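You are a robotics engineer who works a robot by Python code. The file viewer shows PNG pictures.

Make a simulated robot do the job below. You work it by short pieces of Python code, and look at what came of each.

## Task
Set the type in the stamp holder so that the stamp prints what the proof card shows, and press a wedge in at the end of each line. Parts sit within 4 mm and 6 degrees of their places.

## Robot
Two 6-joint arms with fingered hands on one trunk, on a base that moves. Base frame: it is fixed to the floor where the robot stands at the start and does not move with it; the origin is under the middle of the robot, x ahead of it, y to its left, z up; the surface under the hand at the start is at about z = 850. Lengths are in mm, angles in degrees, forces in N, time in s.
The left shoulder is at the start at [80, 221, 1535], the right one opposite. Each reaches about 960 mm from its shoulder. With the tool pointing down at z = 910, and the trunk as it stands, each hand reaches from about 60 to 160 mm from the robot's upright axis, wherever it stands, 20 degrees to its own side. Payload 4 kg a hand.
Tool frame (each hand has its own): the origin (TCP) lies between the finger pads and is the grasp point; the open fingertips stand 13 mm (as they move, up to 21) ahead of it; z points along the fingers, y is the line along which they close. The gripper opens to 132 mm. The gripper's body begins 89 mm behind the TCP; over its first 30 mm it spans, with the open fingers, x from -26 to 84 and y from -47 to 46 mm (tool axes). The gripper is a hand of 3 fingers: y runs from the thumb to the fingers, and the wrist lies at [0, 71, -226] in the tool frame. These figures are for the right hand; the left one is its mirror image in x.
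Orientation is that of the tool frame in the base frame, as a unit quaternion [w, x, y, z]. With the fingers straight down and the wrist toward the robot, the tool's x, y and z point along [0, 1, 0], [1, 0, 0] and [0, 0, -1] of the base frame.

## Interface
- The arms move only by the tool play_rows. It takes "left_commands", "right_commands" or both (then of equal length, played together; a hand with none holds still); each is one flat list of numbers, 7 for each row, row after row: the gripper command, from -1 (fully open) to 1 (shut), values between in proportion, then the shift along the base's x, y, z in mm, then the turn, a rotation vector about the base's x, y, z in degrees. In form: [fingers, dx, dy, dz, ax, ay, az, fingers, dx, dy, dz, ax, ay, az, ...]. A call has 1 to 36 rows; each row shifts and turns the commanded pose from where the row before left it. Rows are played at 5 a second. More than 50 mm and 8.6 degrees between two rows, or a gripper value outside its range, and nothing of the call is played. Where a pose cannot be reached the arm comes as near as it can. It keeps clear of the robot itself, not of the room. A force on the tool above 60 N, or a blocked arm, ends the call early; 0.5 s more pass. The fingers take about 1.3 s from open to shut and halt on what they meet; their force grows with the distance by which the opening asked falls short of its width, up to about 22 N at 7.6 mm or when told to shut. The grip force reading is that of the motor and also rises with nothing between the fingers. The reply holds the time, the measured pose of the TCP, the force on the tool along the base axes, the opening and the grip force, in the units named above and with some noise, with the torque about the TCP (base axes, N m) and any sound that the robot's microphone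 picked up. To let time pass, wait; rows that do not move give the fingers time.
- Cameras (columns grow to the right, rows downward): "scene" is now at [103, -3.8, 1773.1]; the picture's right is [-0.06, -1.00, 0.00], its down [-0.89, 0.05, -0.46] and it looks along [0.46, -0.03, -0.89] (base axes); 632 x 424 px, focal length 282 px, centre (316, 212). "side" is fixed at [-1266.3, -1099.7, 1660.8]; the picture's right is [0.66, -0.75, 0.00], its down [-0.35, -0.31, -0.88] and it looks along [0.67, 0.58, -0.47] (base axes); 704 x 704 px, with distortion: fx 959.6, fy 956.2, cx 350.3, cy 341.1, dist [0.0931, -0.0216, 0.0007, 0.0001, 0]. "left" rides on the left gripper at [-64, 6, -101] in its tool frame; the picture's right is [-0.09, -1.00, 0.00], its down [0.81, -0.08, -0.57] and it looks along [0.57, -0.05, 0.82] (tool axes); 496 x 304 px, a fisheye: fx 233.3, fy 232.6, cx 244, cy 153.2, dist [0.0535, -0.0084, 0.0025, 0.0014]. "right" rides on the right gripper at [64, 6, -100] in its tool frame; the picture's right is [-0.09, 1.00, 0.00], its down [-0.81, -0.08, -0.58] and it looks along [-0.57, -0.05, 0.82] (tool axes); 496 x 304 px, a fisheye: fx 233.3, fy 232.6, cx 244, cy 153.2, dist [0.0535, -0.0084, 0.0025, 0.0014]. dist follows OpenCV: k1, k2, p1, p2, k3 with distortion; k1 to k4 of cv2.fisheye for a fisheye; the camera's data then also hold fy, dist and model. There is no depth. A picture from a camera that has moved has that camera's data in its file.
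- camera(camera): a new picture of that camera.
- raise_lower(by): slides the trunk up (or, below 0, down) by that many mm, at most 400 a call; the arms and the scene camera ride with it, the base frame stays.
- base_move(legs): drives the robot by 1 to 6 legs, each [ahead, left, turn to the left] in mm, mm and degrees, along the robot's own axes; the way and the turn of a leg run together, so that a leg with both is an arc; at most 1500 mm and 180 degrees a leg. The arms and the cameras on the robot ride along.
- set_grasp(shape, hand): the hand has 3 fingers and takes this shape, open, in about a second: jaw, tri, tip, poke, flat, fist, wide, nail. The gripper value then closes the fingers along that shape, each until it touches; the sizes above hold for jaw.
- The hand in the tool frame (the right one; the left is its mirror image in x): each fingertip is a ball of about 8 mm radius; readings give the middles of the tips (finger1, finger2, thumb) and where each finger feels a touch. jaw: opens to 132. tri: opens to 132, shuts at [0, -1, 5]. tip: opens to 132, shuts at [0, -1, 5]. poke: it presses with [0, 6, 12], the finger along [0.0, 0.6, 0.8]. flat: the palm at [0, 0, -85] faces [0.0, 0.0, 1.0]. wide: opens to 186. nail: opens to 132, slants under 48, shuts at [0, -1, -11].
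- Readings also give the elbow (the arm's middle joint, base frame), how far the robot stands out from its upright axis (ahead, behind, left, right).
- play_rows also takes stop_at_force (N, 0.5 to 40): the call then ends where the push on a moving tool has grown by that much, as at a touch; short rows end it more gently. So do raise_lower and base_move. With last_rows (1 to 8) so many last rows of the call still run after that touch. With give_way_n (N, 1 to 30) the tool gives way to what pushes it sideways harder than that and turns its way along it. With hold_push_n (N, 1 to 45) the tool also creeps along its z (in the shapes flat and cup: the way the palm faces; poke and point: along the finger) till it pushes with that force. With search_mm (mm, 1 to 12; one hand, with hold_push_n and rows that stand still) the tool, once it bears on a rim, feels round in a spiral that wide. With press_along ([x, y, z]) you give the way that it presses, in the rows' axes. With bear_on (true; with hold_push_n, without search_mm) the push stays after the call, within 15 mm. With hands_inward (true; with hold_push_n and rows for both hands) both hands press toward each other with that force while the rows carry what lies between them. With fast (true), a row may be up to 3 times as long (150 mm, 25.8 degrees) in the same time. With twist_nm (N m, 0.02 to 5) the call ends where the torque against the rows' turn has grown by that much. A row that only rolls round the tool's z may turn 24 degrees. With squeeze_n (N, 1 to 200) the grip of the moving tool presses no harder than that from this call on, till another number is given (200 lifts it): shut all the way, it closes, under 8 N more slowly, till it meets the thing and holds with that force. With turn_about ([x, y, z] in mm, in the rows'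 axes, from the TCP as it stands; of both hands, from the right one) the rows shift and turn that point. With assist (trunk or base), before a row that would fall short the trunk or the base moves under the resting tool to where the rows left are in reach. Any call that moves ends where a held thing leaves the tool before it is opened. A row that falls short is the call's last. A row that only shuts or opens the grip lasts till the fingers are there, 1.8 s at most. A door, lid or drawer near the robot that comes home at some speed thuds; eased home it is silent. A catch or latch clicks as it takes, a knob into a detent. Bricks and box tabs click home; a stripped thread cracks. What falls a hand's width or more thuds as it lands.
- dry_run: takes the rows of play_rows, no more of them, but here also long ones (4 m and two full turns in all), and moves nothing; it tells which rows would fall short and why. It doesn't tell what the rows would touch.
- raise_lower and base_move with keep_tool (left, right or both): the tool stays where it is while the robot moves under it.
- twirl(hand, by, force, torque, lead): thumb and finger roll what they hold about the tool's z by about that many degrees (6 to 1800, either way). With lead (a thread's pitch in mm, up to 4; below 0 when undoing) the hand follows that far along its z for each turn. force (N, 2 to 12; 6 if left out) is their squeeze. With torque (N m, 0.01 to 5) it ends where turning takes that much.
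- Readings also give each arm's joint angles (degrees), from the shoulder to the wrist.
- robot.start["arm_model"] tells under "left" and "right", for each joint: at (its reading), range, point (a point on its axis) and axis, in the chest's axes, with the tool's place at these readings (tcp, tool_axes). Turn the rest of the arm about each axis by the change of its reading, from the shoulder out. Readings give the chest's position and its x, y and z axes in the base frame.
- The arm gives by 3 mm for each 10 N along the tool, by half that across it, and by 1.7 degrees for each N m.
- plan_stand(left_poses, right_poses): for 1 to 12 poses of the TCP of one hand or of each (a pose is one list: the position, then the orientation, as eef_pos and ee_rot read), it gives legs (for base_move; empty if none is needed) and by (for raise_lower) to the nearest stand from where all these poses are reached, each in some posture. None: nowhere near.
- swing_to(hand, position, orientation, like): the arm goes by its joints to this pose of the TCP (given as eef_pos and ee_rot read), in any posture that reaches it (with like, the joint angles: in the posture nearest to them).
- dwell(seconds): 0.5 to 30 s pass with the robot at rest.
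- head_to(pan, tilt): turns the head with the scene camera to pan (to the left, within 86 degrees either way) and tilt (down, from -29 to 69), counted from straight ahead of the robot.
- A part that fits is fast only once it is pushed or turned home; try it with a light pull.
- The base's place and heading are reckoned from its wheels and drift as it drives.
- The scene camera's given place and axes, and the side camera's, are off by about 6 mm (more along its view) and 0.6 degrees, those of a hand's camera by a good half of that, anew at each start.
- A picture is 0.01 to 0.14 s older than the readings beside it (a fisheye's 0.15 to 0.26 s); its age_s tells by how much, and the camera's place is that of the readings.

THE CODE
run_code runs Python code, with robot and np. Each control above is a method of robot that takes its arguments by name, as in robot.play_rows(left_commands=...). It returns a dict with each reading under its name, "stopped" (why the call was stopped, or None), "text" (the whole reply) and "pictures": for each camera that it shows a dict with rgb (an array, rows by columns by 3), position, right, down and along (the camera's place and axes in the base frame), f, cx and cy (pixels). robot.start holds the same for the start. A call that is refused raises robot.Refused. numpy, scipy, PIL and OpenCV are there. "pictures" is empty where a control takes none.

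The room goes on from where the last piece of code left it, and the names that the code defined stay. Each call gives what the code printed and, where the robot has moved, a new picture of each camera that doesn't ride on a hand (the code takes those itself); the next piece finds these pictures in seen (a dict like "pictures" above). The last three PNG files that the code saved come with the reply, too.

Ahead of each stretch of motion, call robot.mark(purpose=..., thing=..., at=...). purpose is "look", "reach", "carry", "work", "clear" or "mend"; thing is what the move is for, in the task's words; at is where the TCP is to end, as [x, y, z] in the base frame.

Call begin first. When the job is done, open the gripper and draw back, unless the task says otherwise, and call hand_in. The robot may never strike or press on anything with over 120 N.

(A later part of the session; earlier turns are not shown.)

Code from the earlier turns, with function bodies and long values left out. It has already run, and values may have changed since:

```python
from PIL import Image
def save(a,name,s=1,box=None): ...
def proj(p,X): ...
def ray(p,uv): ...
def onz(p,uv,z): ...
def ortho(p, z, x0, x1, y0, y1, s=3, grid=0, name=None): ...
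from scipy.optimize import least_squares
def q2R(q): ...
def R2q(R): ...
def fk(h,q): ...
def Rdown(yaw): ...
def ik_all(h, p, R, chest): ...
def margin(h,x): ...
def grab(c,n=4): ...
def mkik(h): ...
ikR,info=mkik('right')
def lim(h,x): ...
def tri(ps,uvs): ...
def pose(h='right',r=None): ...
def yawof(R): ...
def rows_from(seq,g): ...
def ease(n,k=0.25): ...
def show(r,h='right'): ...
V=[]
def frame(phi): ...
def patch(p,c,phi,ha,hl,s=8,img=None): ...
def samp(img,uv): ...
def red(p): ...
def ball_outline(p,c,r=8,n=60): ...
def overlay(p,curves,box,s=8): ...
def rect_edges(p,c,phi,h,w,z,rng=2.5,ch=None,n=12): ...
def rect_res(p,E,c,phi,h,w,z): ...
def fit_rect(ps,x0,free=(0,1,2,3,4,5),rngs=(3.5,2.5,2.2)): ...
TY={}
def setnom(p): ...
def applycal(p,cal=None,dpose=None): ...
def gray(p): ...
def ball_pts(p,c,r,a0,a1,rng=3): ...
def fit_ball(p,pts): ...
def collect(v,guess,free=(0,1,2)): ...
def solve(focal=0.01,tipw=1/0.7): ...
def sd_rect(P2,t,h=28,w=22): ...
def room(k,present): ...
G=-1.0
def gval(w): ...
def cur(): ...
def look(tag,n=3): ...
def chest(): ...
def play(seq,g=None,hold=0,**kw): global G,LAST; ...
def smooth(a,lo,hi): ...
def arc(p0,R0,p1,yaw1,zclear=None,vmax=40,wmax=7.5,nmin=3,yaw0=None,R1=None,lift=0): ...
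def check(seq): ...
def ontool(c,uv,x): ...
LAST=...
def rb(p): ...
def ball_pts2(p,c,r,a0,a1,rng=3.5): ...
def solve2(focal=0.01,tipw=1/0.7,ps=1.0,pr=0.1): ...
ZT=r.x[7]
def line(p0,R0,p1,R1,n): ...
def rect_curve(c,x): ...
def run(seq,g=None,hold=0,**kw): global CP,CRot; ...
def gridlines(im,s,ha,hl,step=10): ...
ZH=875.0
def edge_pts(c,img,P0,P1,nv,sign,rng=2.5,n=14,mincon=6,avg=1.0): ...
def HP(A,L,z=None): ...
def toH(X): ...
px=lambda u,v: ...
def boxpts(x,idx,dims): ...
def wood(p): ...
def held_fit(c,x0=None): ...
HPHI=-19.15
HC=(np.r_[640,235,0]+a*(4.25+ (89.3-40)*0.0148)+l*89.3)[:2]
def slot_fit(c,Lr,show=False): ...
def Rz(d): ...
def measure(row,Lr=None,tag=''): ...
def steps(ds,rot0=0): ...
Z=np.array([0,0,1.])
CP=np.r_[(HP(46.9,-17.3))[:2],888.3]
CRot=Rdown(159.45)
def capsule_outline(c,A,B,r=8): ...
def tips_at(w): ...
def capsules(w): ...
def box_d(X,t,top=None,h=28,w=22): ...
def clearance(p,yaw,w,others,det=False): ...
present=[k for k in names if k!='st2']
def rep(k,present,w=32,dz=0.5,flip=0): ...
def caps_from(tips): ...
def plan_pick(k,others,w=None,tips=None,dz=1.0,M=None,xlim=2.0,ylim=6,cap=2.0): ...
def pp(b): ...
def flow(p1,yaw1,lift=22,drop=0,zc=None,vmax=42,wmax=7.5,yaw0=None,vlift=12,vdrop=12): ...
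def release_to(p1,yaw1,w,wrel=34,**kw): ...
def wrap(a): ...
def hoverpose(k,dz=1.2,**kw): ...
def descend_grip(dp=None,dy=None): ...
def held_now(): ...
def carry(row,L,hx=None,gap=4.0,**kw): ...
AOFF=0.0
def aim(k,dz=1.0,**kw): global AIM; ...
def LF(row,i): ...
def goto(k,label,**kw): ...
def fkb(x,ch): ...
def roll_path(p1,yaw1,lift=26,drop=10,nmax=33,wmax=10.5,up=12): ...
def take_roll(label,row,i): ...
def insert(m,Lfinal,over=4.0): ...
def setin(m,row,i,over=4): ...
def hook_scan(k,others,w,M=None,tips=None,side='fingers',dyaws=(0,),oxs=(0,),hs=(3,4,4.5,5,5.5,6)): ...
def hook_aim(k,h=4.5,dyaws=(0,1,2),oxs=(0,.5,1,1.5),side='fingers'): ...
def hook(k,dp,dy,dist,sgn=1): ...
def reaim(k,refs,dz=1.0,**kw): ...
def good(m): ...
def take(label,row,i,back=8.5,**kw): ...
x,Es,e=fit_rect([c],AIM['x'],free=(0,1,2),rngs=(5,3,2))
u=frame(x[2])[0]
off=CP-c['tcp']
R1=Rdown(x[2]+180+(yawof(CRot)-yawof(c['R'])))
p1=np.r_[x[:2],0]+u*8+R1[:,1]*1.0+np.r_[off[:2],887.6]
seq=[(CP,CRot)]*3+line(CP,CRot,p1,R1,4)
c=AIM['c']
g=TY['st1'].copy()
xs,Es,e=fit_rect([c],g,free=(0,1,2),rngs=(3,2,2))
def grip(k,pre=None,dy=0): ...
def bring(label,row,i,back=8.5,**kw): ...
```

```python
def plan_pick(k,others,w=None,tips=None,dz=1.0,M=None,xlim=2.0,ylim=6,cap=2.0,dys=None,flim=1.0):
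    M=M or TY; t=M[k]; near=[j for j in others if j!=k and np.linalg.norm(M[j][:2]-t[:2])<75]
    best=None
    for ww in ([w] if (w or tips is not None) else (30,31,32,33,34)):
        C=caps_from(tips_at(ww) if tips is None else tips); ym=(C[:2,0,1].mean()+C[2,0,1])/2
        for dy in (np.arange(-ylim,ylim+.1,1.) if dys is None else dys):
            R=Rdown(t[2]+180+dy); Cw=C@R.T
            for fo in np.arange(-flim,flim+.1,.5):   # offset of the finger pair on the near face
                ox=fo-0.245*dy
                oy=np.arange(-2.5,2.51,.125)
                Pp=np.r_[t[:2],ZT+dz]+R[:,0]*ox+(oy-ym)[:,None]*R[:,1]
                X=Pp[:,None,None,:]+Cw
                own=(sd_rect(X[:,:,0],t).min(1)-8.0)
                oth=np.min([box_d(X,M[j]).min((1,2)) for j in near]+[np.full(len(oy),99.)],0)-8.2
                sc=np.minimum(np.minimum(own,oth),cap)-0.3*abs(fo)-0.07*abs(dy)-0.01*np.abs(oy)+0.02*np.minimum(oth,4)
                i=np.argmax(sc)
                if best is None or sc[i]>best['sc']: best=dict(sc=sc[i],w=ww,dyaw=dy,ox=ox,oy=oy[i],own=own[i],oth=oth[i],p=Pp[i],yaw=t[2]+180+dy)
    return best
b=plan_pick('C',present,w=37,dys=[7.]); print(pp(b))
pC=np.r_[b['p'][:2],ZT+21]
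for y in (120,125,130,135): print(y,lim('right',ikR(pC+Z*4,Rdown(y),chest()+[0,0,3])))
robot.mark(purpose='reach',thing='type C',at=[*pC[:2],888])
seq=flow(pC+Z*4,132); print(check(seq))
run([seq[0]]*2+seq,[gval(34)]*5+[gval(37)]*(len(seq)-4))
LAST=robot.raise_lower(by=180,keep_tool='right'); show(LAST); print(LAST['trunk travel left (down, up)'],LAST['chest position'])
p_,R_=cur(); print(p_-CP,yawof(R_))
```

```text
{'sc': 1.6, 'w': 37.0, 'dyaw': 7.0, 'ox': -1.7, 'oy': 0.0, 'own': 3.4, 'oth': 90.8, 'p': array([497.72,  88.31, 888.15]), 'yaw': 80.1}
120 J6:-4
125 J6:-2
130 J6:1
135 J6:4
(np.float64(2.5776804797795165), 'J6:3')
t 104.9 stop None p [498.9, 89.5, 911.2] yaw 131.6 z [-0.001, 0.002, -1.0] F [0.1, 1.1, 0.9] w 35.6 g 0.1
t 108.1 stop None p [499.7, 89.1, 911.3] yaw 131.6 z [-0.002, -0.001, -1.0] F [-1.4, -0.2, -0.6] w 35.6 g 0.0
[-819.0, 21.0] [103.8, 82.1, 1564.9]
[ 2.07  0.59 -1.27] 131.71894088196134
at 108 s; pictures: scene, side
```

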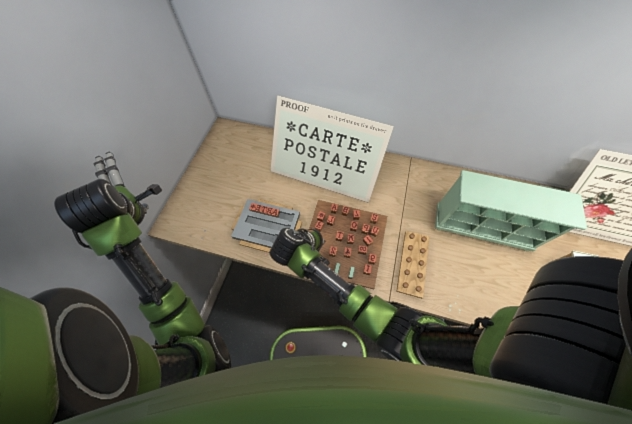

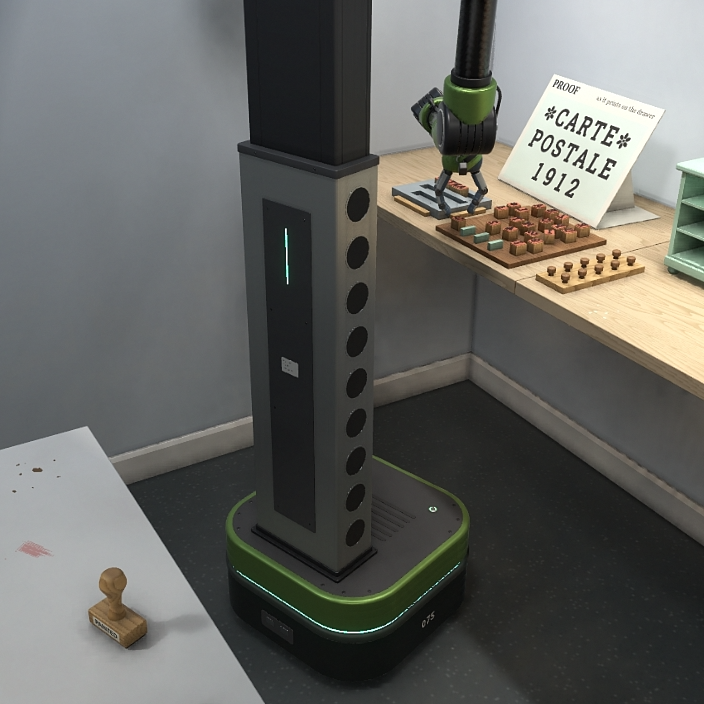

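```python
CP=CP+[1.3,0,-0.8]
seq=line(CP,CRot,pC-Z*1,Rdown(80.1),10); print(check(seq)); print(robot.dry_run(right_commands=rows_from(seq,G))['text'][:200])
run(seq,hold=3); print(LAST['right_joint angles'])
A_=aim('C',dys=[6.,7.]); print(A_['ok'])
```

```text
(np.float64(0.3257045888372829), 'J6:0')
every row is in reach
right fingertips at the last pose, as now bent (base frame): [[490.0, 118.0, 902.0], [514.0, 112.0, 901.0], [492.0, 61.0, 902.0]]
t 111.0 stop None p [498.3, 90.0, 905.5] yaw 80.1 z [0.006, 0.003, -1.0] F [-0.5, 0.1, 0.6] w 35.6 g 0.1
[-42.5, 10.0, 0.0, 74.9, -26.0, -115.5, -42.5]
C seen-map [-0.51 -2.19  0.58] [7, 7, 6, 12] 0.1 nbrs []
{'sc': 1.7, 'w': None, 'dyaw': 6.0, 'ox': -1.5, 'oy': 0.0, 'own': 3.8, 'oth': 90.8, 'p': array([496.95,  85.99, 888.15]), 'yaw': 79.7} dp [ -2.19  -3.17 -18.53] dyaw -0.4 tips [[12.0, 26.6, 4.4], [-12.7, 26.1, 6.8], [0.2, -27.7, 4.7]] cam-cmd [ 1.42  0.85 -1.17]
True
at 111 s; pictures: scene, side, aim.png
```

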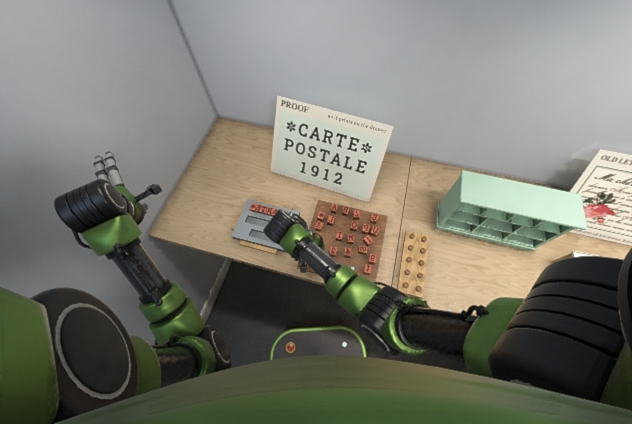

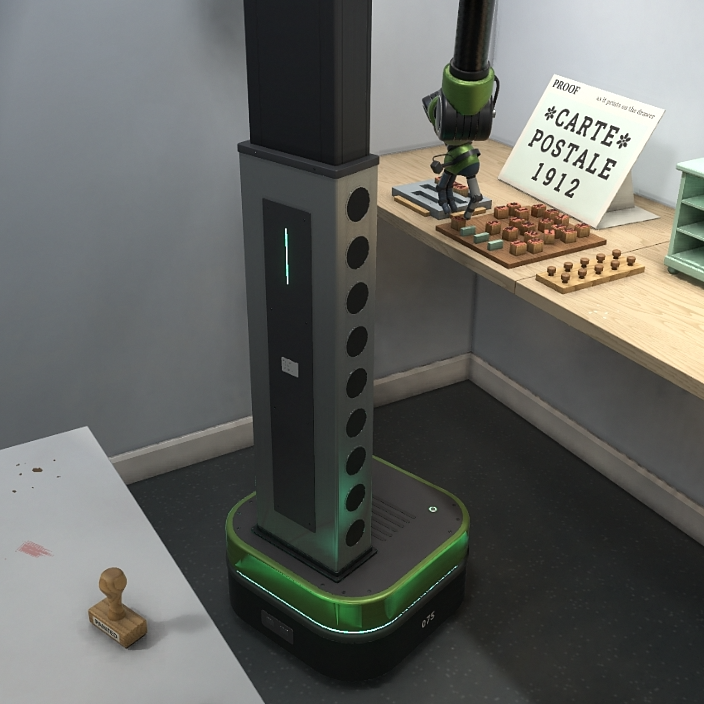

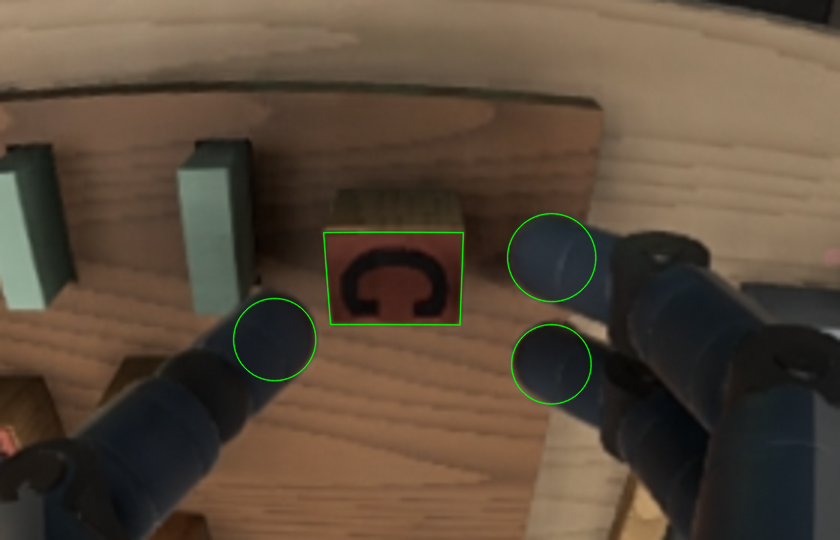

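```python
def carry(row,L,hx=None,gap=4.0,lift=30,**kw):
    hx=np.array([0,-.6,1,0,0,0]) if hx is None else hx
    yaw=HPHI+0.4+180+hx[5]; R=Rdown(yaw)
    p1=HP(row+AOFF,L,ZH+gap+25.5)-R@np.r_[hx[:2],hx[2]]
    kw.setdefault('zc',932)
    seq=flow(p1,yaw,lift=lift,drop=14,**kw); ck=check(seq); print('margin',ck)
    if ck[0]<-1.5: raise RuntimeError(str([lim('right',ikR(p,R,chest()+[0,0,3])) for p,R in seq]))
    run(seq,hold=3)
if descend_grip():
    print(LAST['right_joint angles'])
    seq=flow(HP(48,-127,906.5),163,lift=12,drop=14,zc=926)
    for p,R in seq: print(toH(p),round(yawof(R)),lim('right',ikR(p,R,chest()+[0,0,3])))
    print(robot.dry_run(right_commands=rows_from(seq,G))['text'][:300])
```

```text
t 112.5 stop None p [495.1, 86.5, 888.0] yaw 79.6 z [0.004, -0.0, -1.0] F [-0.1, 0.1, 0.1] w 35.6 g 0.2
t 113.7 stop None p [495.0, 86.4, 887.8] yaw 79.6 z [0.004, -0.0, -1.0] F [-0.3, -0.5, 0.4] w 24.2 g 9.6
   right_touch [[9.8, 15.6, 5.1], [-11.2, 14.0, 4.3], [-1.5, -12.9, 4.4]]
[-42.4, 10.2, 0.0, 71.7, -25.2, -113.1, -40.8]
[ -90.97 -278.32  888.62] 80 J6:3
[ -90.97 -278.32  893.5 ] 80 J6:2
[ -88.73 -275.89  905.92] 81 J6:1
[ -76.51 -262.58  912.96] 88 J6:4
[ -64.29 -249.28  916.43] 96 J6:7
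[ -52.08 -235.97  918.75] 103 J6:12
[ -39.86 -222.67  920.43] 110 J6:16
[ -27.64 -209.37  921.66] 118 J6:21
[ -15.42 -196.06  922.53] 125 J6:27
[  -3.2  -182.76  923.11] 132 J6:32
[   9.01 -169.45  923.4 ] 140 J6:38
[  21.23 -156.15  923.39] 147 J6:44
[  33.45 -142.84  922.99] 154 J4:48
[  45.67 -129.54  921.66] 162 J4:43
[  48.   -127.    911.38] 163 J4:39
[  48.  -127.   906.5] 163 J4:37
every row is in reach
right fingertips at the last pose, as now bent (base frame): [[652.0, 178.0, 902.0], [660.0, 201.0, 902.0], [695.0, 178.0, 903.0]]
at 114 s; pictures: scene, side
```

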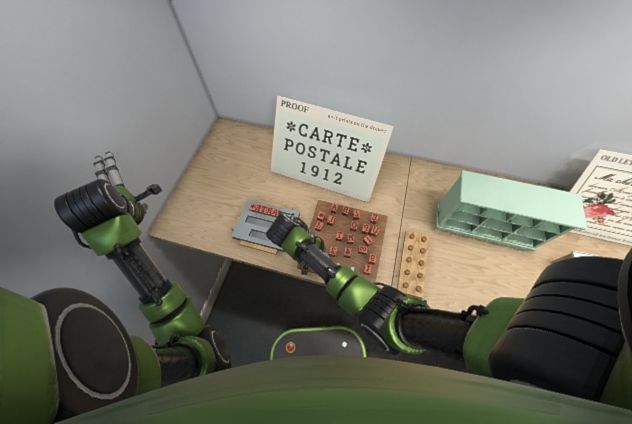

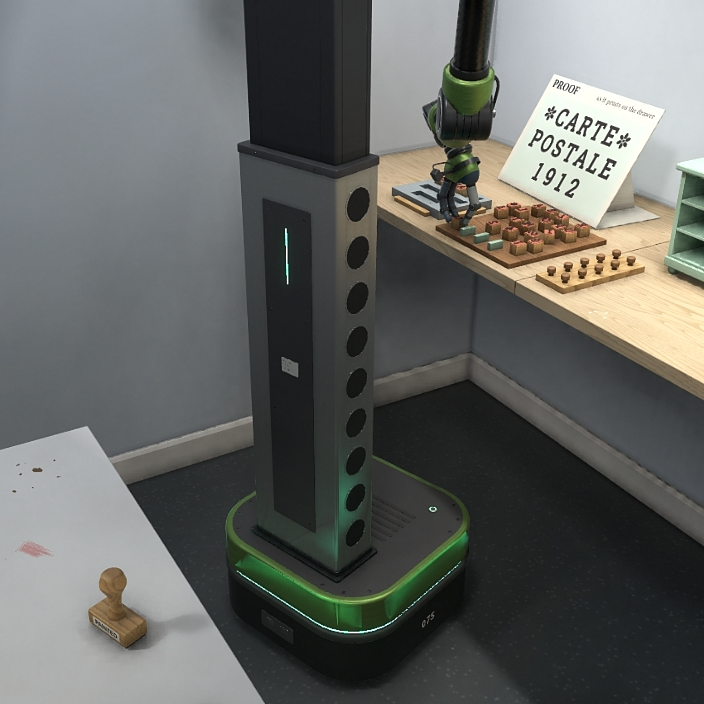

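```python
m=bring('C',48,5,lift=12,zc=926)
if good(m): setin(m,48,5)
```

```text
held [-0.43 -0.16  3.32 -0.03 -1.82  4.5 ] [12, 8, 10, 8, 0, 0, 9] 0.2
margin (np.float64(0.8597420646543696), 'J6:1')
t 117.5 stop None p [675.7, 182.4, 906.7] yaw 165.6 z [-0.003, -0.002, -1.0] F [0.3, 0.5, 0.1] w 23.7 g 10.0
   right_touch [[9.2, 16.0, 4.8], [-10.9, 13.8, 4.5], [-1.2, -14.0, 3.9]]
held [-0.11  0.02  2.45  1.44 -1.51  5.19] [12, 4, 10, 10, 10, 10, 10] slot [ 0.62  0.27 -0.92] 0.06 [14, 14, 14, 14]
dA 0.82 L -124.3 dphi 0.79 gap 4.5 tcp [  47.22 -125.02  906.56] cmd [  47.32 -127.22  906.5 ]
t 119.3 stop None p [676.7, 183.2, 892.2] yaw 166.1 z [-0.005, 0.003, -1.0] F [0.3, -0.8, 0.2] w 23.7 g 9.8
   right_touch [[10.5, 15.2, 5.0], [-11.5, 13.3, 4.1], [-0.9, -14.4, 3.4]]
t 121.7 stop stopped in row 8 (right hand): the force on the tool changed by as much as was asked; the commanded pose now lies on the row's line, as far along as the tool got p [679.9, 189.6, 889.0] yaw 166.1 z [-0.005, 0.003, -1.0] F [-0.6, -1.8, 1.4] w 23.6 g 10.0
   right_touch [[10.0, 14.9, 5.3], [-10.9, 14.0, 4.8], [-0.9, -13.5, 3.6]]
slid 8.1, expected 5.9
held [-0.05  0.01  2.38  1.54 -0.95  4.94] [12, 0, 10, 10, 10, 10, 9] slot [ 0.8   0.53 -0.  ] 0.05 [14, 14, 14, 14]
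dA -0.57 L -118.1 dphi 0.19 gap -12.8 tcp [  48.83 -118.67  890.02] cmd [  48.93 -119.16  889.  ]
at 122 s; pictures: scene, side, hov.png, set.png
```

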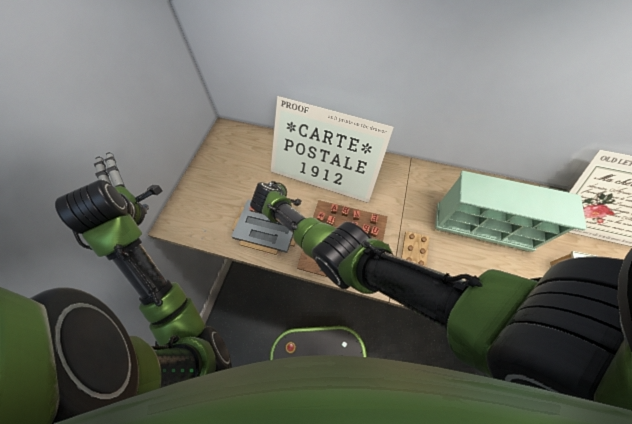

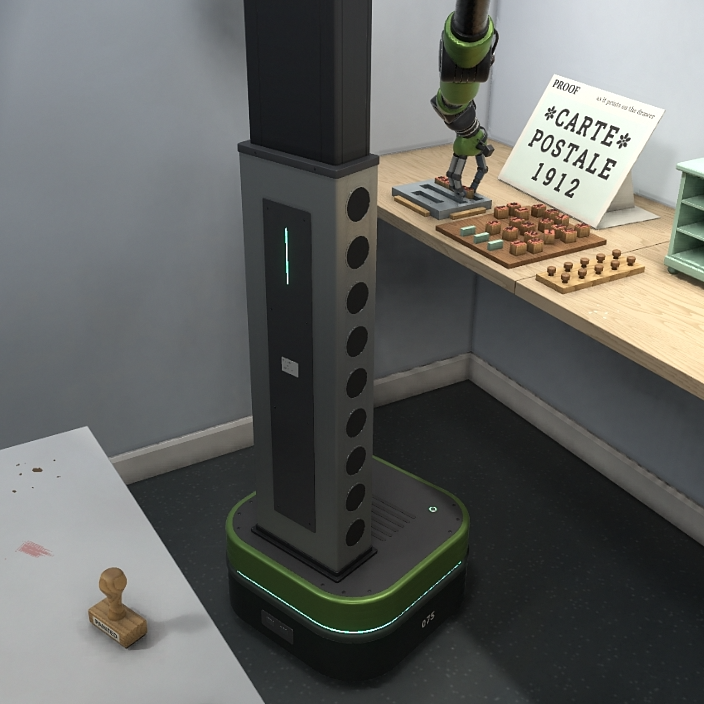

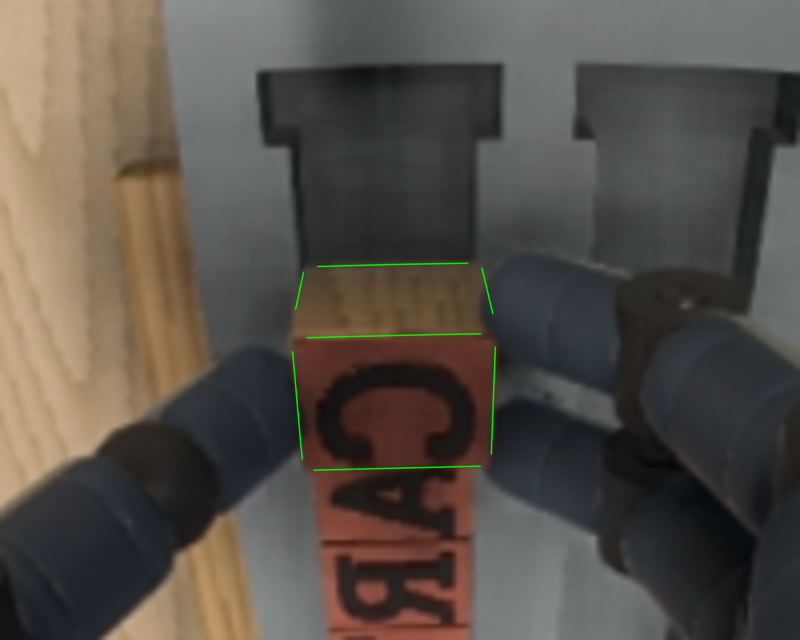

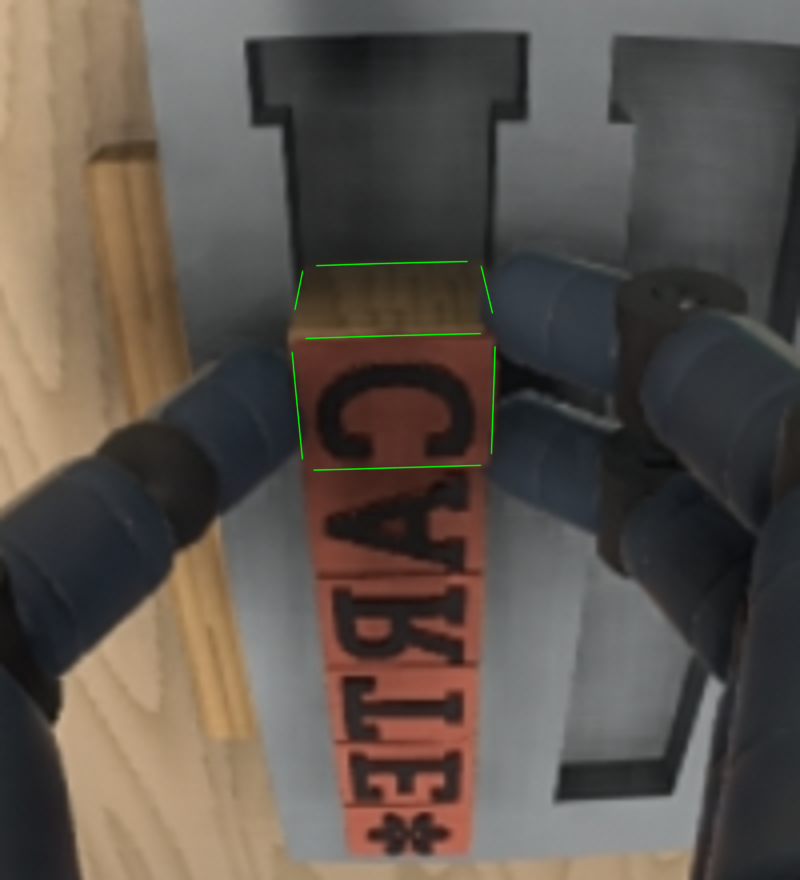

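```python
def pocket_fit(c,row,sf=None,Lr=-165.5):
    a,l=frame(HPHI); z=ZH+(sf[2] if sf is not None else 0); dA=sf[0] if sf is not None else 0; g=gray(c); o={}
    if row==-48: Lr+=33
    E=toH(edge_pts(c,g,HP(row+dA-15,Lr,z),HP(row+dA+15,Lr,z),-l,1,4,16)); o['end']=np.median(E[:,1]); o['slope']=np.degrees(np.polyfit(E[:,0],E[:,1],1)[0]); Lr=o['end']
    for nm,sg in (('far',1),('near',-1)):
        E=toH(edge_pts(c,g,HP(row+dA+sg*18.5,Lr+2.5,z),HP(row+dA+sg*18.5,Lr+9,z),a*sg,1,3,8)); o[nm]=np.median(E[:,0]) if len(E) else np.nan
        E=toH(edge_pts(c,g,HP(row+dA+sg*16,Lr+12,z),HP(row+dA+sg*17.3,Lr+12,z),l,1,3,4,avg=.2)); o['step'+nm]=np.median(E[:,1]) if len(E) else np.nan
    return {k:round(float(v),2) for k,v in o.items()}
for vv in V[-2:]:
    c=applycal(vv); Lt=toH(c['tcp'])[1]; sf=slot_fit(c,{48:Lt-13,0:Lt-13,-48:Lt-13})[0]; print(sf,pocket_fit(c,48,sf),pocket_fit(c,0,sf))
print(TY['st1'],TY['F'])
for b in hook_scan('st1',present,33,dyaws=(0,),oxs=(0,),hs=(4.5,5,5.5,6,6.5,7)): print(pp(b))
for b in hook_scan('st1',present,33,dyaws=(-4,-2,0,2,4),oxs=(-1,0,1,2),hs=(4.5,5,5.5,6,6.5,7)): print(pp(b))
for d in (12,14,16,18):
    M=dict(TY); M['st1']=TY['st1']+np.r_[frame(TY['st1'][2])[0][:2]*d,0,0,0,0]; print(d,pp(plan_pick('st1',present,M=M,w=33,ylim=0)))
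```

```text
[ 0.62  0.27 -0.92] {'end': -166.39, 'slope': 0.16, 'far': 67.44, 'stepfar': -153.98, 'near': 30.51, 'stepnear': -154.49} {'end': -166.75, 'slope': 0.46, 'far': 19.22, 'stepfar': -154.45, 'near': -17.76, 'stepnear': -154.59}
[ 0.8   0.53 -0.  ] {'end': -167.55, 'slope': 0.66, 'far': 67.59, 'stepfar': -155.37, 'near': 30.72, 'stepnear': -155.58} {'end': -168.03, 'slope': 0.59, 'far': 19.65, 'stepfar': -155.6, 'near': -17.35, 'stepnear': -155.99}
[661.91  43.14 -27.79  27.7   21.5  887.15] [624.2   53.2  -31.    27.7   21.5  887.15]
{'h': 4.5, 'sc': -1.3, 'dyaw': 0.0, 'ox': 0.0, 'oy': -4.6, 'own': -1.3, 'oth': -1.2, 'p': array([666.01,  40.98, 896.8 ]), 'yaw': 152.2}
{'h': 5.0, 'sc': -0.9, 'dyaw': 0.0, 'ox': 0.0, 'oy': -4.6, 'own': -0.9, 'oth': -0.9, 'p': array([666.01,  40.98, 897.3 ]), 'yaw': 152.2}
{'h': 5.5, 'sc': -0.6, 'dyaw': 0.0, 'ox': 0.0, 'oy': -4.6, 'own': -0.6, 'oth': -0.5, 'p': array([666.01,  40.98, 897.8 ]), 'yaw': 152.2}
{'h': 6.0, 'sc': -0.2, 'dyaw': 0.0, 'ox': 0.0, 'oy': -4.6, 'own': -0.2, 'oth': -0.1, 'p': array([666.01,  40.98, 898.3 ]), 'yaw': 152.2}
{'h': 6.5, 'sc': 0.2, 'dyaw': 0.0, 'ox': 0.0, 'oy': -4.6, 'own': 0.2, 'oth': 0.2, 'p': array([666.01,  40.98, 898.8 ]), 'yaw': 152.2}
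{'h': 7.0, 'sc': 0.6, 'dyaw': 0.0, 'ox': 0.0, 'oy': -4.6, 'own': 0.6, 'oth': 0.6, 'p': array([666.01,  40.98, 899.3 ]), 'yaw': 152.2}
{'h': 4.5, 'sc': -0.5, 'dyaw': 4.0, 'ox': 2.0, 'oy': -4.2, 'own': -0.5, 'oth': -0.5, 'p': array([665.  ,  39.59, 896.8 ]), 'yaw': 156.2}
{'h': 5.0, 'sc': -0.2, 'dyaw': 4.0, 'ox': 2.0, 'oy': -4.2, 'own': -0.2, 'oth': -0.2, 'p': array([665.  ,  39.59, 897.3 ]), 'yaw': 156.2}
{'h': 5.5, 'sc': 0.1, 'dyaw': 4.0, 'ox': 2.0, 'oy': -4.2, 'own': 0.1, 'oth': 0.1, 'p': array([665.  ,  39.59, 897.8 ]), 'yaw': 156.2}
{'h': 6.0, 'sc': 0.4, 'dyaw': 4.0, 'ox': 2.0, 'oy': -4.2, 'own': 0.5, 'oth': 0.4, 'p': array([665.  ,  39.59, 898.3 ]), 'yaw': 156.2}
{'h': 6.5, 'sc': 0.8, 'dyaw': 4.0, 'ox': 2.0, 'oy': -4.2, 'own': 0.8, 'oth': 0.8, 'p': array([665.  ,  39.59, 898.8 ]), 'yaw': 156.2}
{'h': 7.0, 'sc': 1.2, 'dyaw': 4.0, 'ox': 2.0, 'oy': -4.2, 'own': 1.2, 'oth': 1.2, 'p': array([665.  ,  39.59, 899.3 ]), 'yaw': 156.2}
12 {'sc': 0.2, 'w': 33.0, 'dyaw': 0.0, 'ox': 0.0, 'oy': -2.4, 'own': 0.3, 'oth': 0.3, 'p': array([673.68,  36.94, 888.15]), 'yaw': 152.2}
14 {'sc': 1.1, 'w': 33.0, 'dyaw': 0.0, 'ox': 0.0, 'oy': -1.5, 'own': 1.1, 'oth': 1.2, 'p': array([674.68,  36.41, 888.15]), 'yaw': 152.2}
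16 {'sc': 2.0, 'w': 33.0, 'dyaw': 0.0, 'ox': 0.0, 'oy': -0.6, 'own': 2.0, 'oth': 2.1, 'p': array([675.67,  35.89, 888.15]), 'yaw': 152.2}
18 {'sc': 2.1, 'w': 33.0, 'dyaw': 0.0, 'ox': 0.0, 'oy': -0.6, 'own': 2.0, 'oth': 3.7, 'p': array([677.44,  34.95, 888.15]), 'yaw': 152.2}
at 122 s; pictures: none, as the robot has not moved
```

```python
b=hook_scan('st1',present,33,dyaws=(1,),oxs=(0.5,),hs=(6,))[0]; print(pp(b))
robot.mark(purpose='reach',thing='type *',at=[677,35,888])
release_to(np.r_[b['p'][:2],ZT+21],b['yaw'],33,wrel=33)
A_=aim('st1')
b,dp,dy=hook_aim('st1',h=6,dyaws=(0,1),oxs=(0,.5))
```

```text
{'h': 6.0, 'sc': -0.1, 'dyaw': 1.0, 'ox': 0.5, 'oy': -4.5, 'own': -0.1, 'oth': -0.0, 'p': array([665.71,  40.66, 898.3 ]), 'yaw': 153.2}
t 125.0 stop None p [665.1, 41.1, 908.5] yaw 153.6 z [0.009, -0.006, -1.0] F [-0.2, -0.1, -0.2] w 31.8 g 0.1
st1 seen-map [ 0.3  -1.72  0.19] [12, 12, 12, 12] 0.18 nbrs [('A2', [-1.7, 0.2, 0.2])]
{'sc': -8.2, 'w': None, 'dyaw': 4.0, 'ox': -1.0, 'oy': -2.5, 'own': -0.6, 'oth': -7.7, 'p': array([664.06,  41.67, 888.15]), 'yaw': 156.4} dp [ -0.61   0.36 -19.81] dyaw 2.8 tips [[11.9, 24.0, 5.0], [-12.5, 24.6, 5.2], [-0.6, -25.6, 4.4]] cam-cmd [-1.03  0.65 -0.48]
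hook {'h': 6.0, 'sc': -0.0, 'dyaw': 1.0, 'ox': 0.5, 'oy': -4.6, 'own': -0.0, 'oth': -0.0, 'p': array([666.12,  38.9 , 898.46]), 'yaw': 153.4} [ 1.44 -2.42 -9.5 ] -0.2089135629534269
at 125 s; pictures: scene, side, aim.png
```

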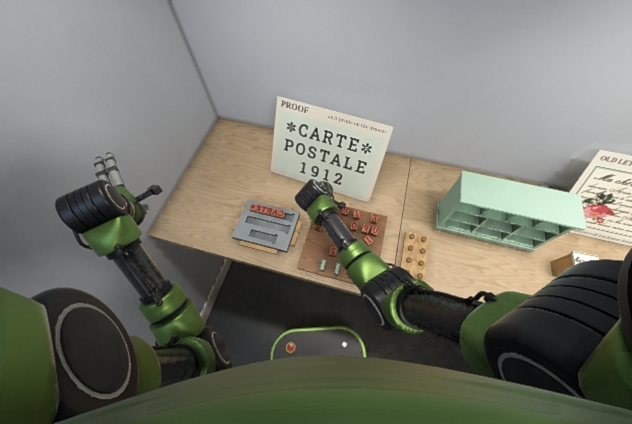

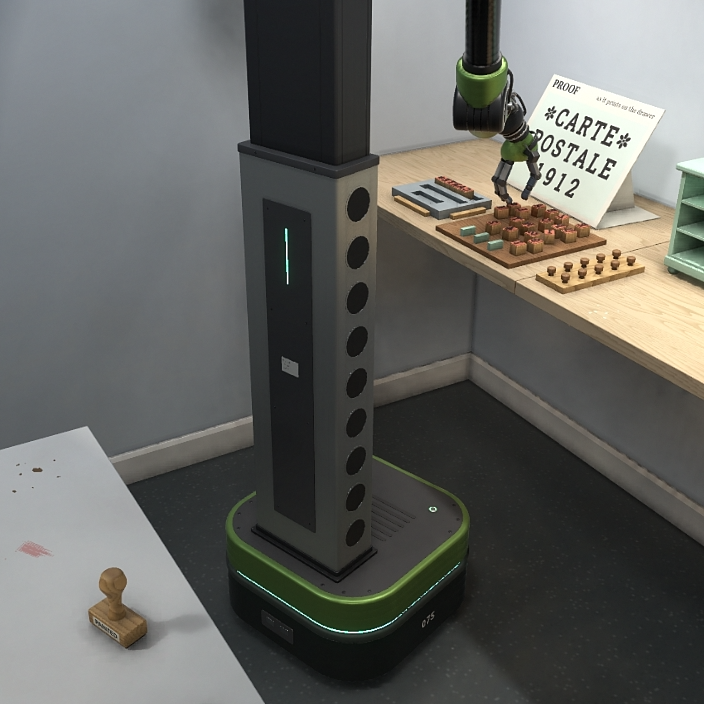

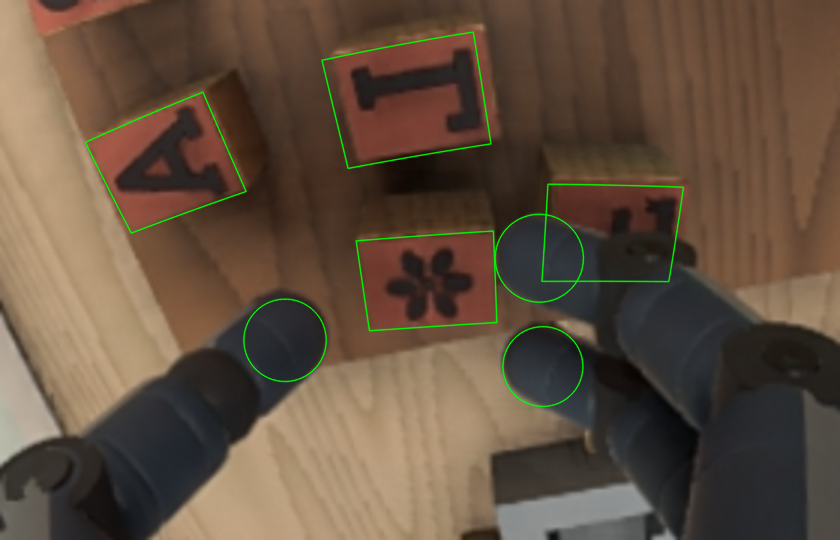

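```python
u=frame(AIM['x'][2])[0]; z0=CP[2]
r=run(steps([np.r_[dp[:2],-2],-Z*3,-Z*2.3,-Z*1.2,-Z*1,-Z*.7,-Z*.5],dy),stop_at_force=2)
print('down',z0-CP[2],r['right_fingertips'])
r=run(steps([u*2+Z*(0.2 if r['stopped'] else 0)]+[u*3.1]*5),hold=2,stop_at_force=4)
TY['st1']=AIM['x']+np.r_[u[:2]*16,0,0,0,0]
A_=aim('st1',ylim=3); b=reaim('st1',['A2','L'],ylim=3)
```

```text
t 126.6 stop None p [666.1, 38.7, 898.9] yaw 153.0 z [0.006, -0.01, -1.0] F [-0.2, 0.3, 0.4] w 31.8 g 0.1
down 10.700000000000045 [[11.9, 24.0, 5.0], [-12.5, 24.6, 5.2], [-0.6, -25.6, 4.4]]
t 128.4 stop None p [681.1, 30.3, 899.3] yaw 153.0 z [0.005, -0.009, -1.0] F [-0.1, 0.0, -0.1] w 31.8 g 0.0
st1 seen-map [ 1.16  1.31 -9.39] [12, 10, 12, 10] 0.11 nbrs [('A2', [-0.9, -2.5, 0.2])]
{'sc': 1.7, 'w': None, 'dyaw': 0.0, 'ox': 0.0, 'oy': -0.9, 'own': 1.8, 'oth': 1.7, 'p': array([677.52,  35.33, 888.15]), 'yaw': 143.0} dp [ -4.44   4.36 -10.34] dyaw -10.2 tips [[11.9, 24.0, 5.0], [-12.5, 24.6, 5.2], [-0.6, -25.6, 4.4]] cam-cmd [-0.69  0.83  2.6 ]
A2 [ 0.27 -1.18  0.22] 0.11
L [-0.73 -0.98  0.03] 0.11
{'sc': 1.7, 'w': None, 'dyaw': 0.0, 'ox': 0.0, 'oy': -0.9, 'own': 1.8, 'oth': 1.7, 'p': array([677.52,  35.33, 888.15]), 'yaw': 143.0} [ -4.44   4.36 -10.34] -10.181809174722588
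at 128 s; pictures: scene, side, aim.png
```

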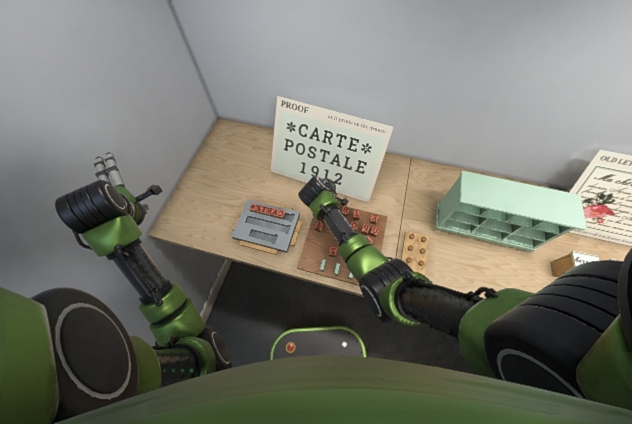

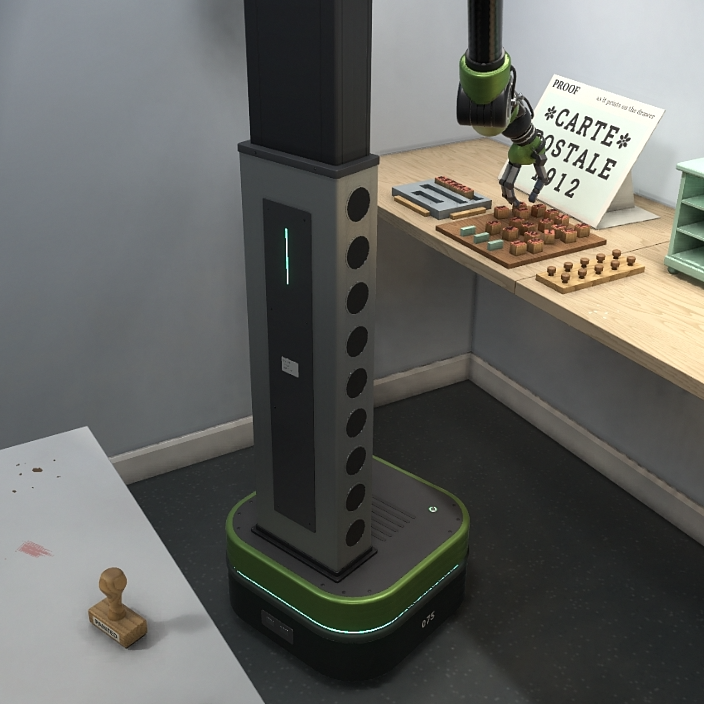

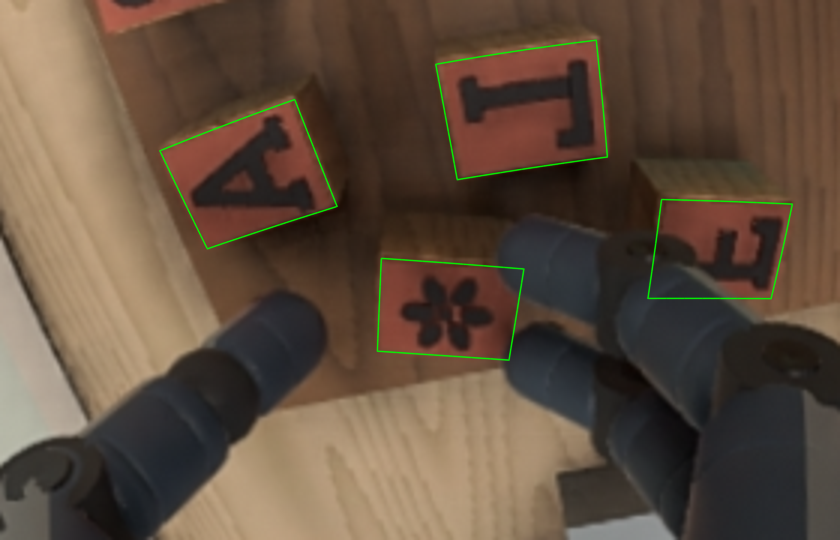

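```python
def descend_grip(dp=None,dy=None):
    dp=AIM['dp'] if dp is None else dp; dy=AIM['dy'] if dy is None else dy
    lat=np.r_[dp[:2],0]; h=-dp[2]
    if abs(dy)>5 or np.linalg.norm(lat)>4.5:
        seq=[(CP,CRot),(CP+lat*.6,Rz(dy*.5)@CRot)]; p=CP+lat-Z*1; h-=1
    else:
        seq=[(CP,CRot)]; p=CP+lat-Z*2; h-=2
    R=Rz(dy)@CRot; seq.append((p,R))
    for f in ((.33,.33,.22,.12) if h>12 else (.4,.38,.22)): p=p-Z*h*f; seq.append((p,R))
    r=run(seq,stop_at_force=4)
    if r['stopped']: return False
    return grip(AIM['k'])
AIM['dp'][2]=-10.8
if descend_grip():
    m=bring('*',48,6,back=7)
    if good(m): setin(m,48,6)
```

```text
t 129.9 stop None p [676.8, 33.8, 887.2] yaw 143.1 z [0.006, -0.008, -1.0] F [0.1, -0.1, 0.1] w 31.8 g 0.1
t 131.0 stop None p [676.8, 33.7, 887.0] yaw 143.1 z [0.006, -0.008, -1.0] F [0.0, -0.4, -0.2] w 24.7 g 10.2
   right_touch [[9.8, 14.9, 5.0], [-11.2, 13.8, 5.6], [-0.4, -13.9, 4.4]]
held [-1.46 -0.33  2.85  1.48 -1.34  1.37] [12, 12, 10, 10, 0, 4, 8] 0.22
margin (np.float64(45.356923784169624), 'J4:45')
t 133.7 stop None p [669.9, 163.3, 907.6] yaw 163.0 z [0.004, 0.001, -1.0] F [0.1, 0.7, 0.1] w 23.9 g 9.9
   right_touch [[9.6, 14.2, 4.9], [-10.7, 13.5, 5.3], [-0.1, -14.5, 3.8]]
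Traceback (most recent call last):
  File "code53", line 14, in bring
    m=measure(row); m['gap']+=0.5*(m['h']['x'][2]-1.5)
  File "code30", line 5, in measure
    sf=slot_fit(c,Lr or {48:Lt-13,0:Lt-13,-48:min(-36,Lt-13)})
  File "code29", line 48, in slot_fit
    r=least_squares(f,[da,0,0],loss='soft_l1',f_scale=.1); da=r.x[0]
  File "code29", line 47, in f
    return np.r_[np.concatenate(out),x[2]*0.05,x[1]*.1]
                 ~~~~~~~~~~~~~~^^^^^
ValueError: need at least one array to concatenate
at 134 s; pictures: scene, side
```

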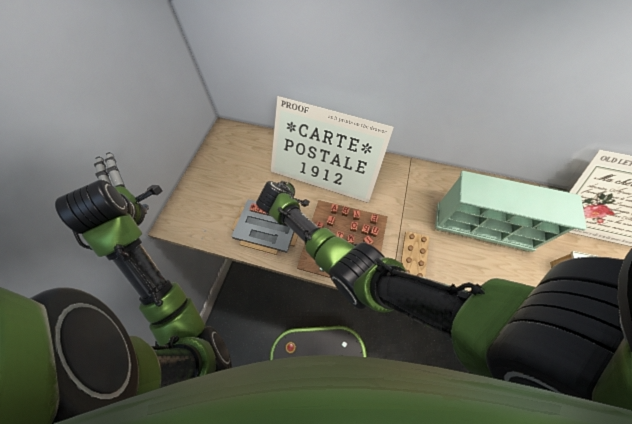

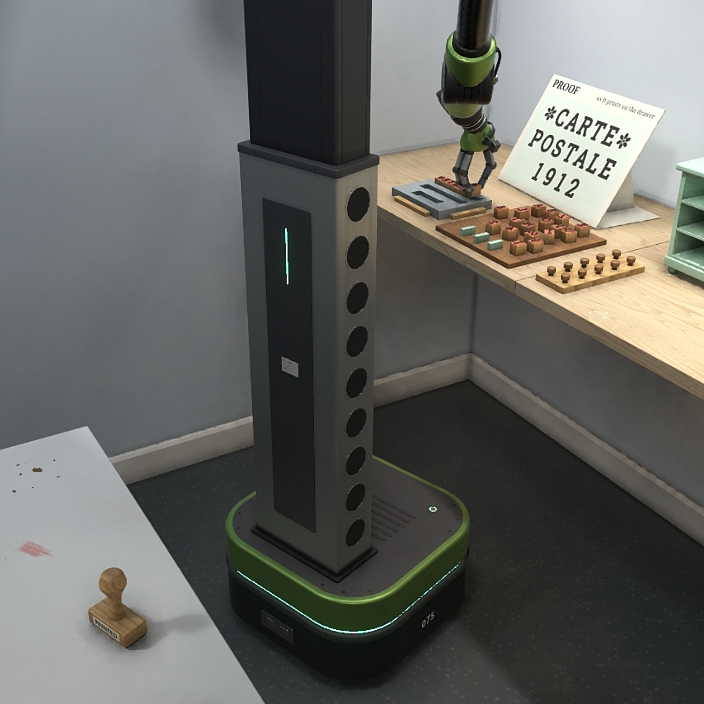

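```python
NSET={48:6,0:0,-48:0}; WEDGED=set()
def holder_edges():
    E=[]
    for row in (48,0,-48):
        L0,L1=(0,-154.6) if row>-48 else (-33,-121.6); L2=L1-12.3; Ls=L0-22*NSET[row]
        for sg in (1,-1):
            if Ls-L1>8: E.append(((row+sg*14.5,Ls-3),(row+sg*14.5,L1+2),(sg,0),1))
            if row not in WEDGED: E.append(((row+sg*18.5,L1-2),(row+sg*18.5,L2+2),(sg,0),1))
        if row not in WEDGED: E.append(((row-16,L2),(row+16,L2),(0,-1),1))
        if NSET[row]==0: E.append(((row-12,L0),(row+12,L0),(0,1),1))
    return E
def hidden(c,X,heldbox=(11,14,26)):
    t=np.linspace(0.02,0.75,60)[:,None,None]; S=X[None]+(c['position']-X)[None]*t
    T=(S-c['tcp'])@c['R']; hid=np.zeros(len(X),bool)
    if heldbox: hid|=((np.abs(T[...,0])<heldbox[0]+2.5)&(np.abs(T[...,1]+.5)<heldbox[1]+2.5)&(T[...,2]>-2)&(T[...,2]<heldbox[2]+2.5)).any(0)
    for tp,sg in zip(c['tips'],(1,1,-1)):
        ch=[tp,tp+[0,sg*14,-20],tp+[0,sg*24,-50],np.array([tp[0],sg*32,-92])]
        for A,B,rr in zip(ch[:-1],ch[1:],(10.5,13.5,15)):
            d=B-A; u=np.clip(((T-A)@d)/(d@d),0,1); hid|=(np.linalg.norm(T-A-u[...,None]*d,axis=-1)<rr).any(0)
    Hh=toH(S)
    for row,n in NSET.items():
        if n:
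            L0=0 if row>-48 else -33; hid|=((np.abs(Hh[...,0]-row)<16.5)&(Hh[...,1]<L0+2)&(Hh[...,1]>L0-22*n-2)&(Hh[...,2]<890)).any(0)
    return hid
def holder_fit(c,heldbox=(11,14,26),ref=None):
    a,l=frame(HPHI); ref=toH(c['tcp'])[:2] if ref is None else np.array(ref,float); x=np.array([0.008*-ref[1]-0.5,0,0.45,0.])
    def M(x,Q):
        Q=np.asarray(Q,float); d=Q-ref; th=np.radians(x[2]); A=Q[...,0]+x[0]-th*d[...,1]; L=Q[...,1]+x[1]+th*d[...,0]
        return np.r_[HC,ZH+x[3]]+A[...,None]*a+L[...,None]*l
    for rng in (3.5,1.8):
        ob=[]
        for A,B,nv,sg in holder_edges():
            n=max(3,int(np.linalg.norm(np.subtract(A,B))/2.5)); N=a*nv[0]+l*nv[1]
            E=edge_pts(c,gray(c),M(x,A),M(x,B),N,sg,rng,n,avg=.6)
            if len(E)==0: continue
            E=E[~hidden(c,E,heldbox)]
            if len(E)>1: ob.append((A,N,ray(c,proj(c,E)),B,nv))
        def f(y):
            out=[]
            for A,N,d,B,nv in ob:
                nn=np.cross(M(y,A)-c['position'],M(y,B)-c['position']); out.append(d@nn/np.linalg.norm(nn)*233*.6)
            return np.r_[np.concatenate(out),y[3]*.05,(y[2]-.45)*.3,y[1]*.03]
        r=least_squares(f,x,loss='cauchy',f_scale=.12); x=r.x
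    return x,np.median(np.abs(r.fun)),[(int(sum(len(o[2]) for o in ob if o[4][0]))),int(sum(len(o[2]) for o in ob if o[4][1]))],[proj(c,c['position']+o[2]*100) for o in ob]
def measure(row,tag='',c=None):
    c=c or look(tag); h=held_fit(c); b=toH(h['bot']); x,e,n,cs=holder_fit(c,ref=(row,b[1]))
    m=dict(c=c,h=h,sf=(x,e,n),dA=row+x[0]-b[0],L=b[1]-x[1],dphi=HPHI+x[2]-h['phi'],gap=b[2]-ZH-x[3]); h['cs']=h['cs']+cs
    print('held',h['x'],h['n'],'holder',x,round(e,2),n); print('dA %.2f L %.1f dphi %.2f gap %.1f'%(m['dA'],m['L'],m['dphi'],m['gap']),'tcp',toH(c['tcp']),'cmd',toH(CP))
    return m
NSET[48]=5
idx=[i for i,v in enumerate(V) if v['tag']=='']
measure(48,c=applycal(V[idx[-3]])); measure(48,c=applycal(V[idx[-2]]))
NSET[48]=6
m=measure(48); m['gap']+=0.5*(m['h']['x'][2]-1.5)
Image.fromarray(overlay(m['c'],m['h']['cs'],(140,30,400,260),4)).save('hov.png')
```

```text
held [-0.11  0.02  2.45  1.44 -1.51  5.19] [12, 4, 10, 10, 10, 10, 10] holder [ 0.69  0.39  0.24 -0.51] 0.09 [77, 44]
dA 0.89 L -124.7 dphi 0.76 gap 4.1 tcp [  47.22 -125.02  906.56] cmd [  47.33 -148.3   906.5 ]
held [-0.05  0.01  2.38  1.54 -0.95  4.94] [12, 0, 10, 10, 10, 10, 9] holder [ 0.89 -0.7   0.35  0.06] 0.07 [86, 43]
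dA -0.48 L -117.4 dphi 0.01 gap -12.9 tcp [  48.83 -118.67  890.02] cmd [  47.33 -148.3   906.5 ]
held [-0.93 -0.37  2.45  0.94 -1.98  0.98] [12, 4, 10, 10, 10, 10, 10] holder [ 1.38  0.12  0.38 -0.65] 0.1 [46, 43]
dA -0.11 L -145.1 dphi -0.87 gap 5.7 tcp [  48.59 -146.87  907.93] cmd [  47.33 -148.3   906.5 ]
at 134 s; pictures: hov.png
```

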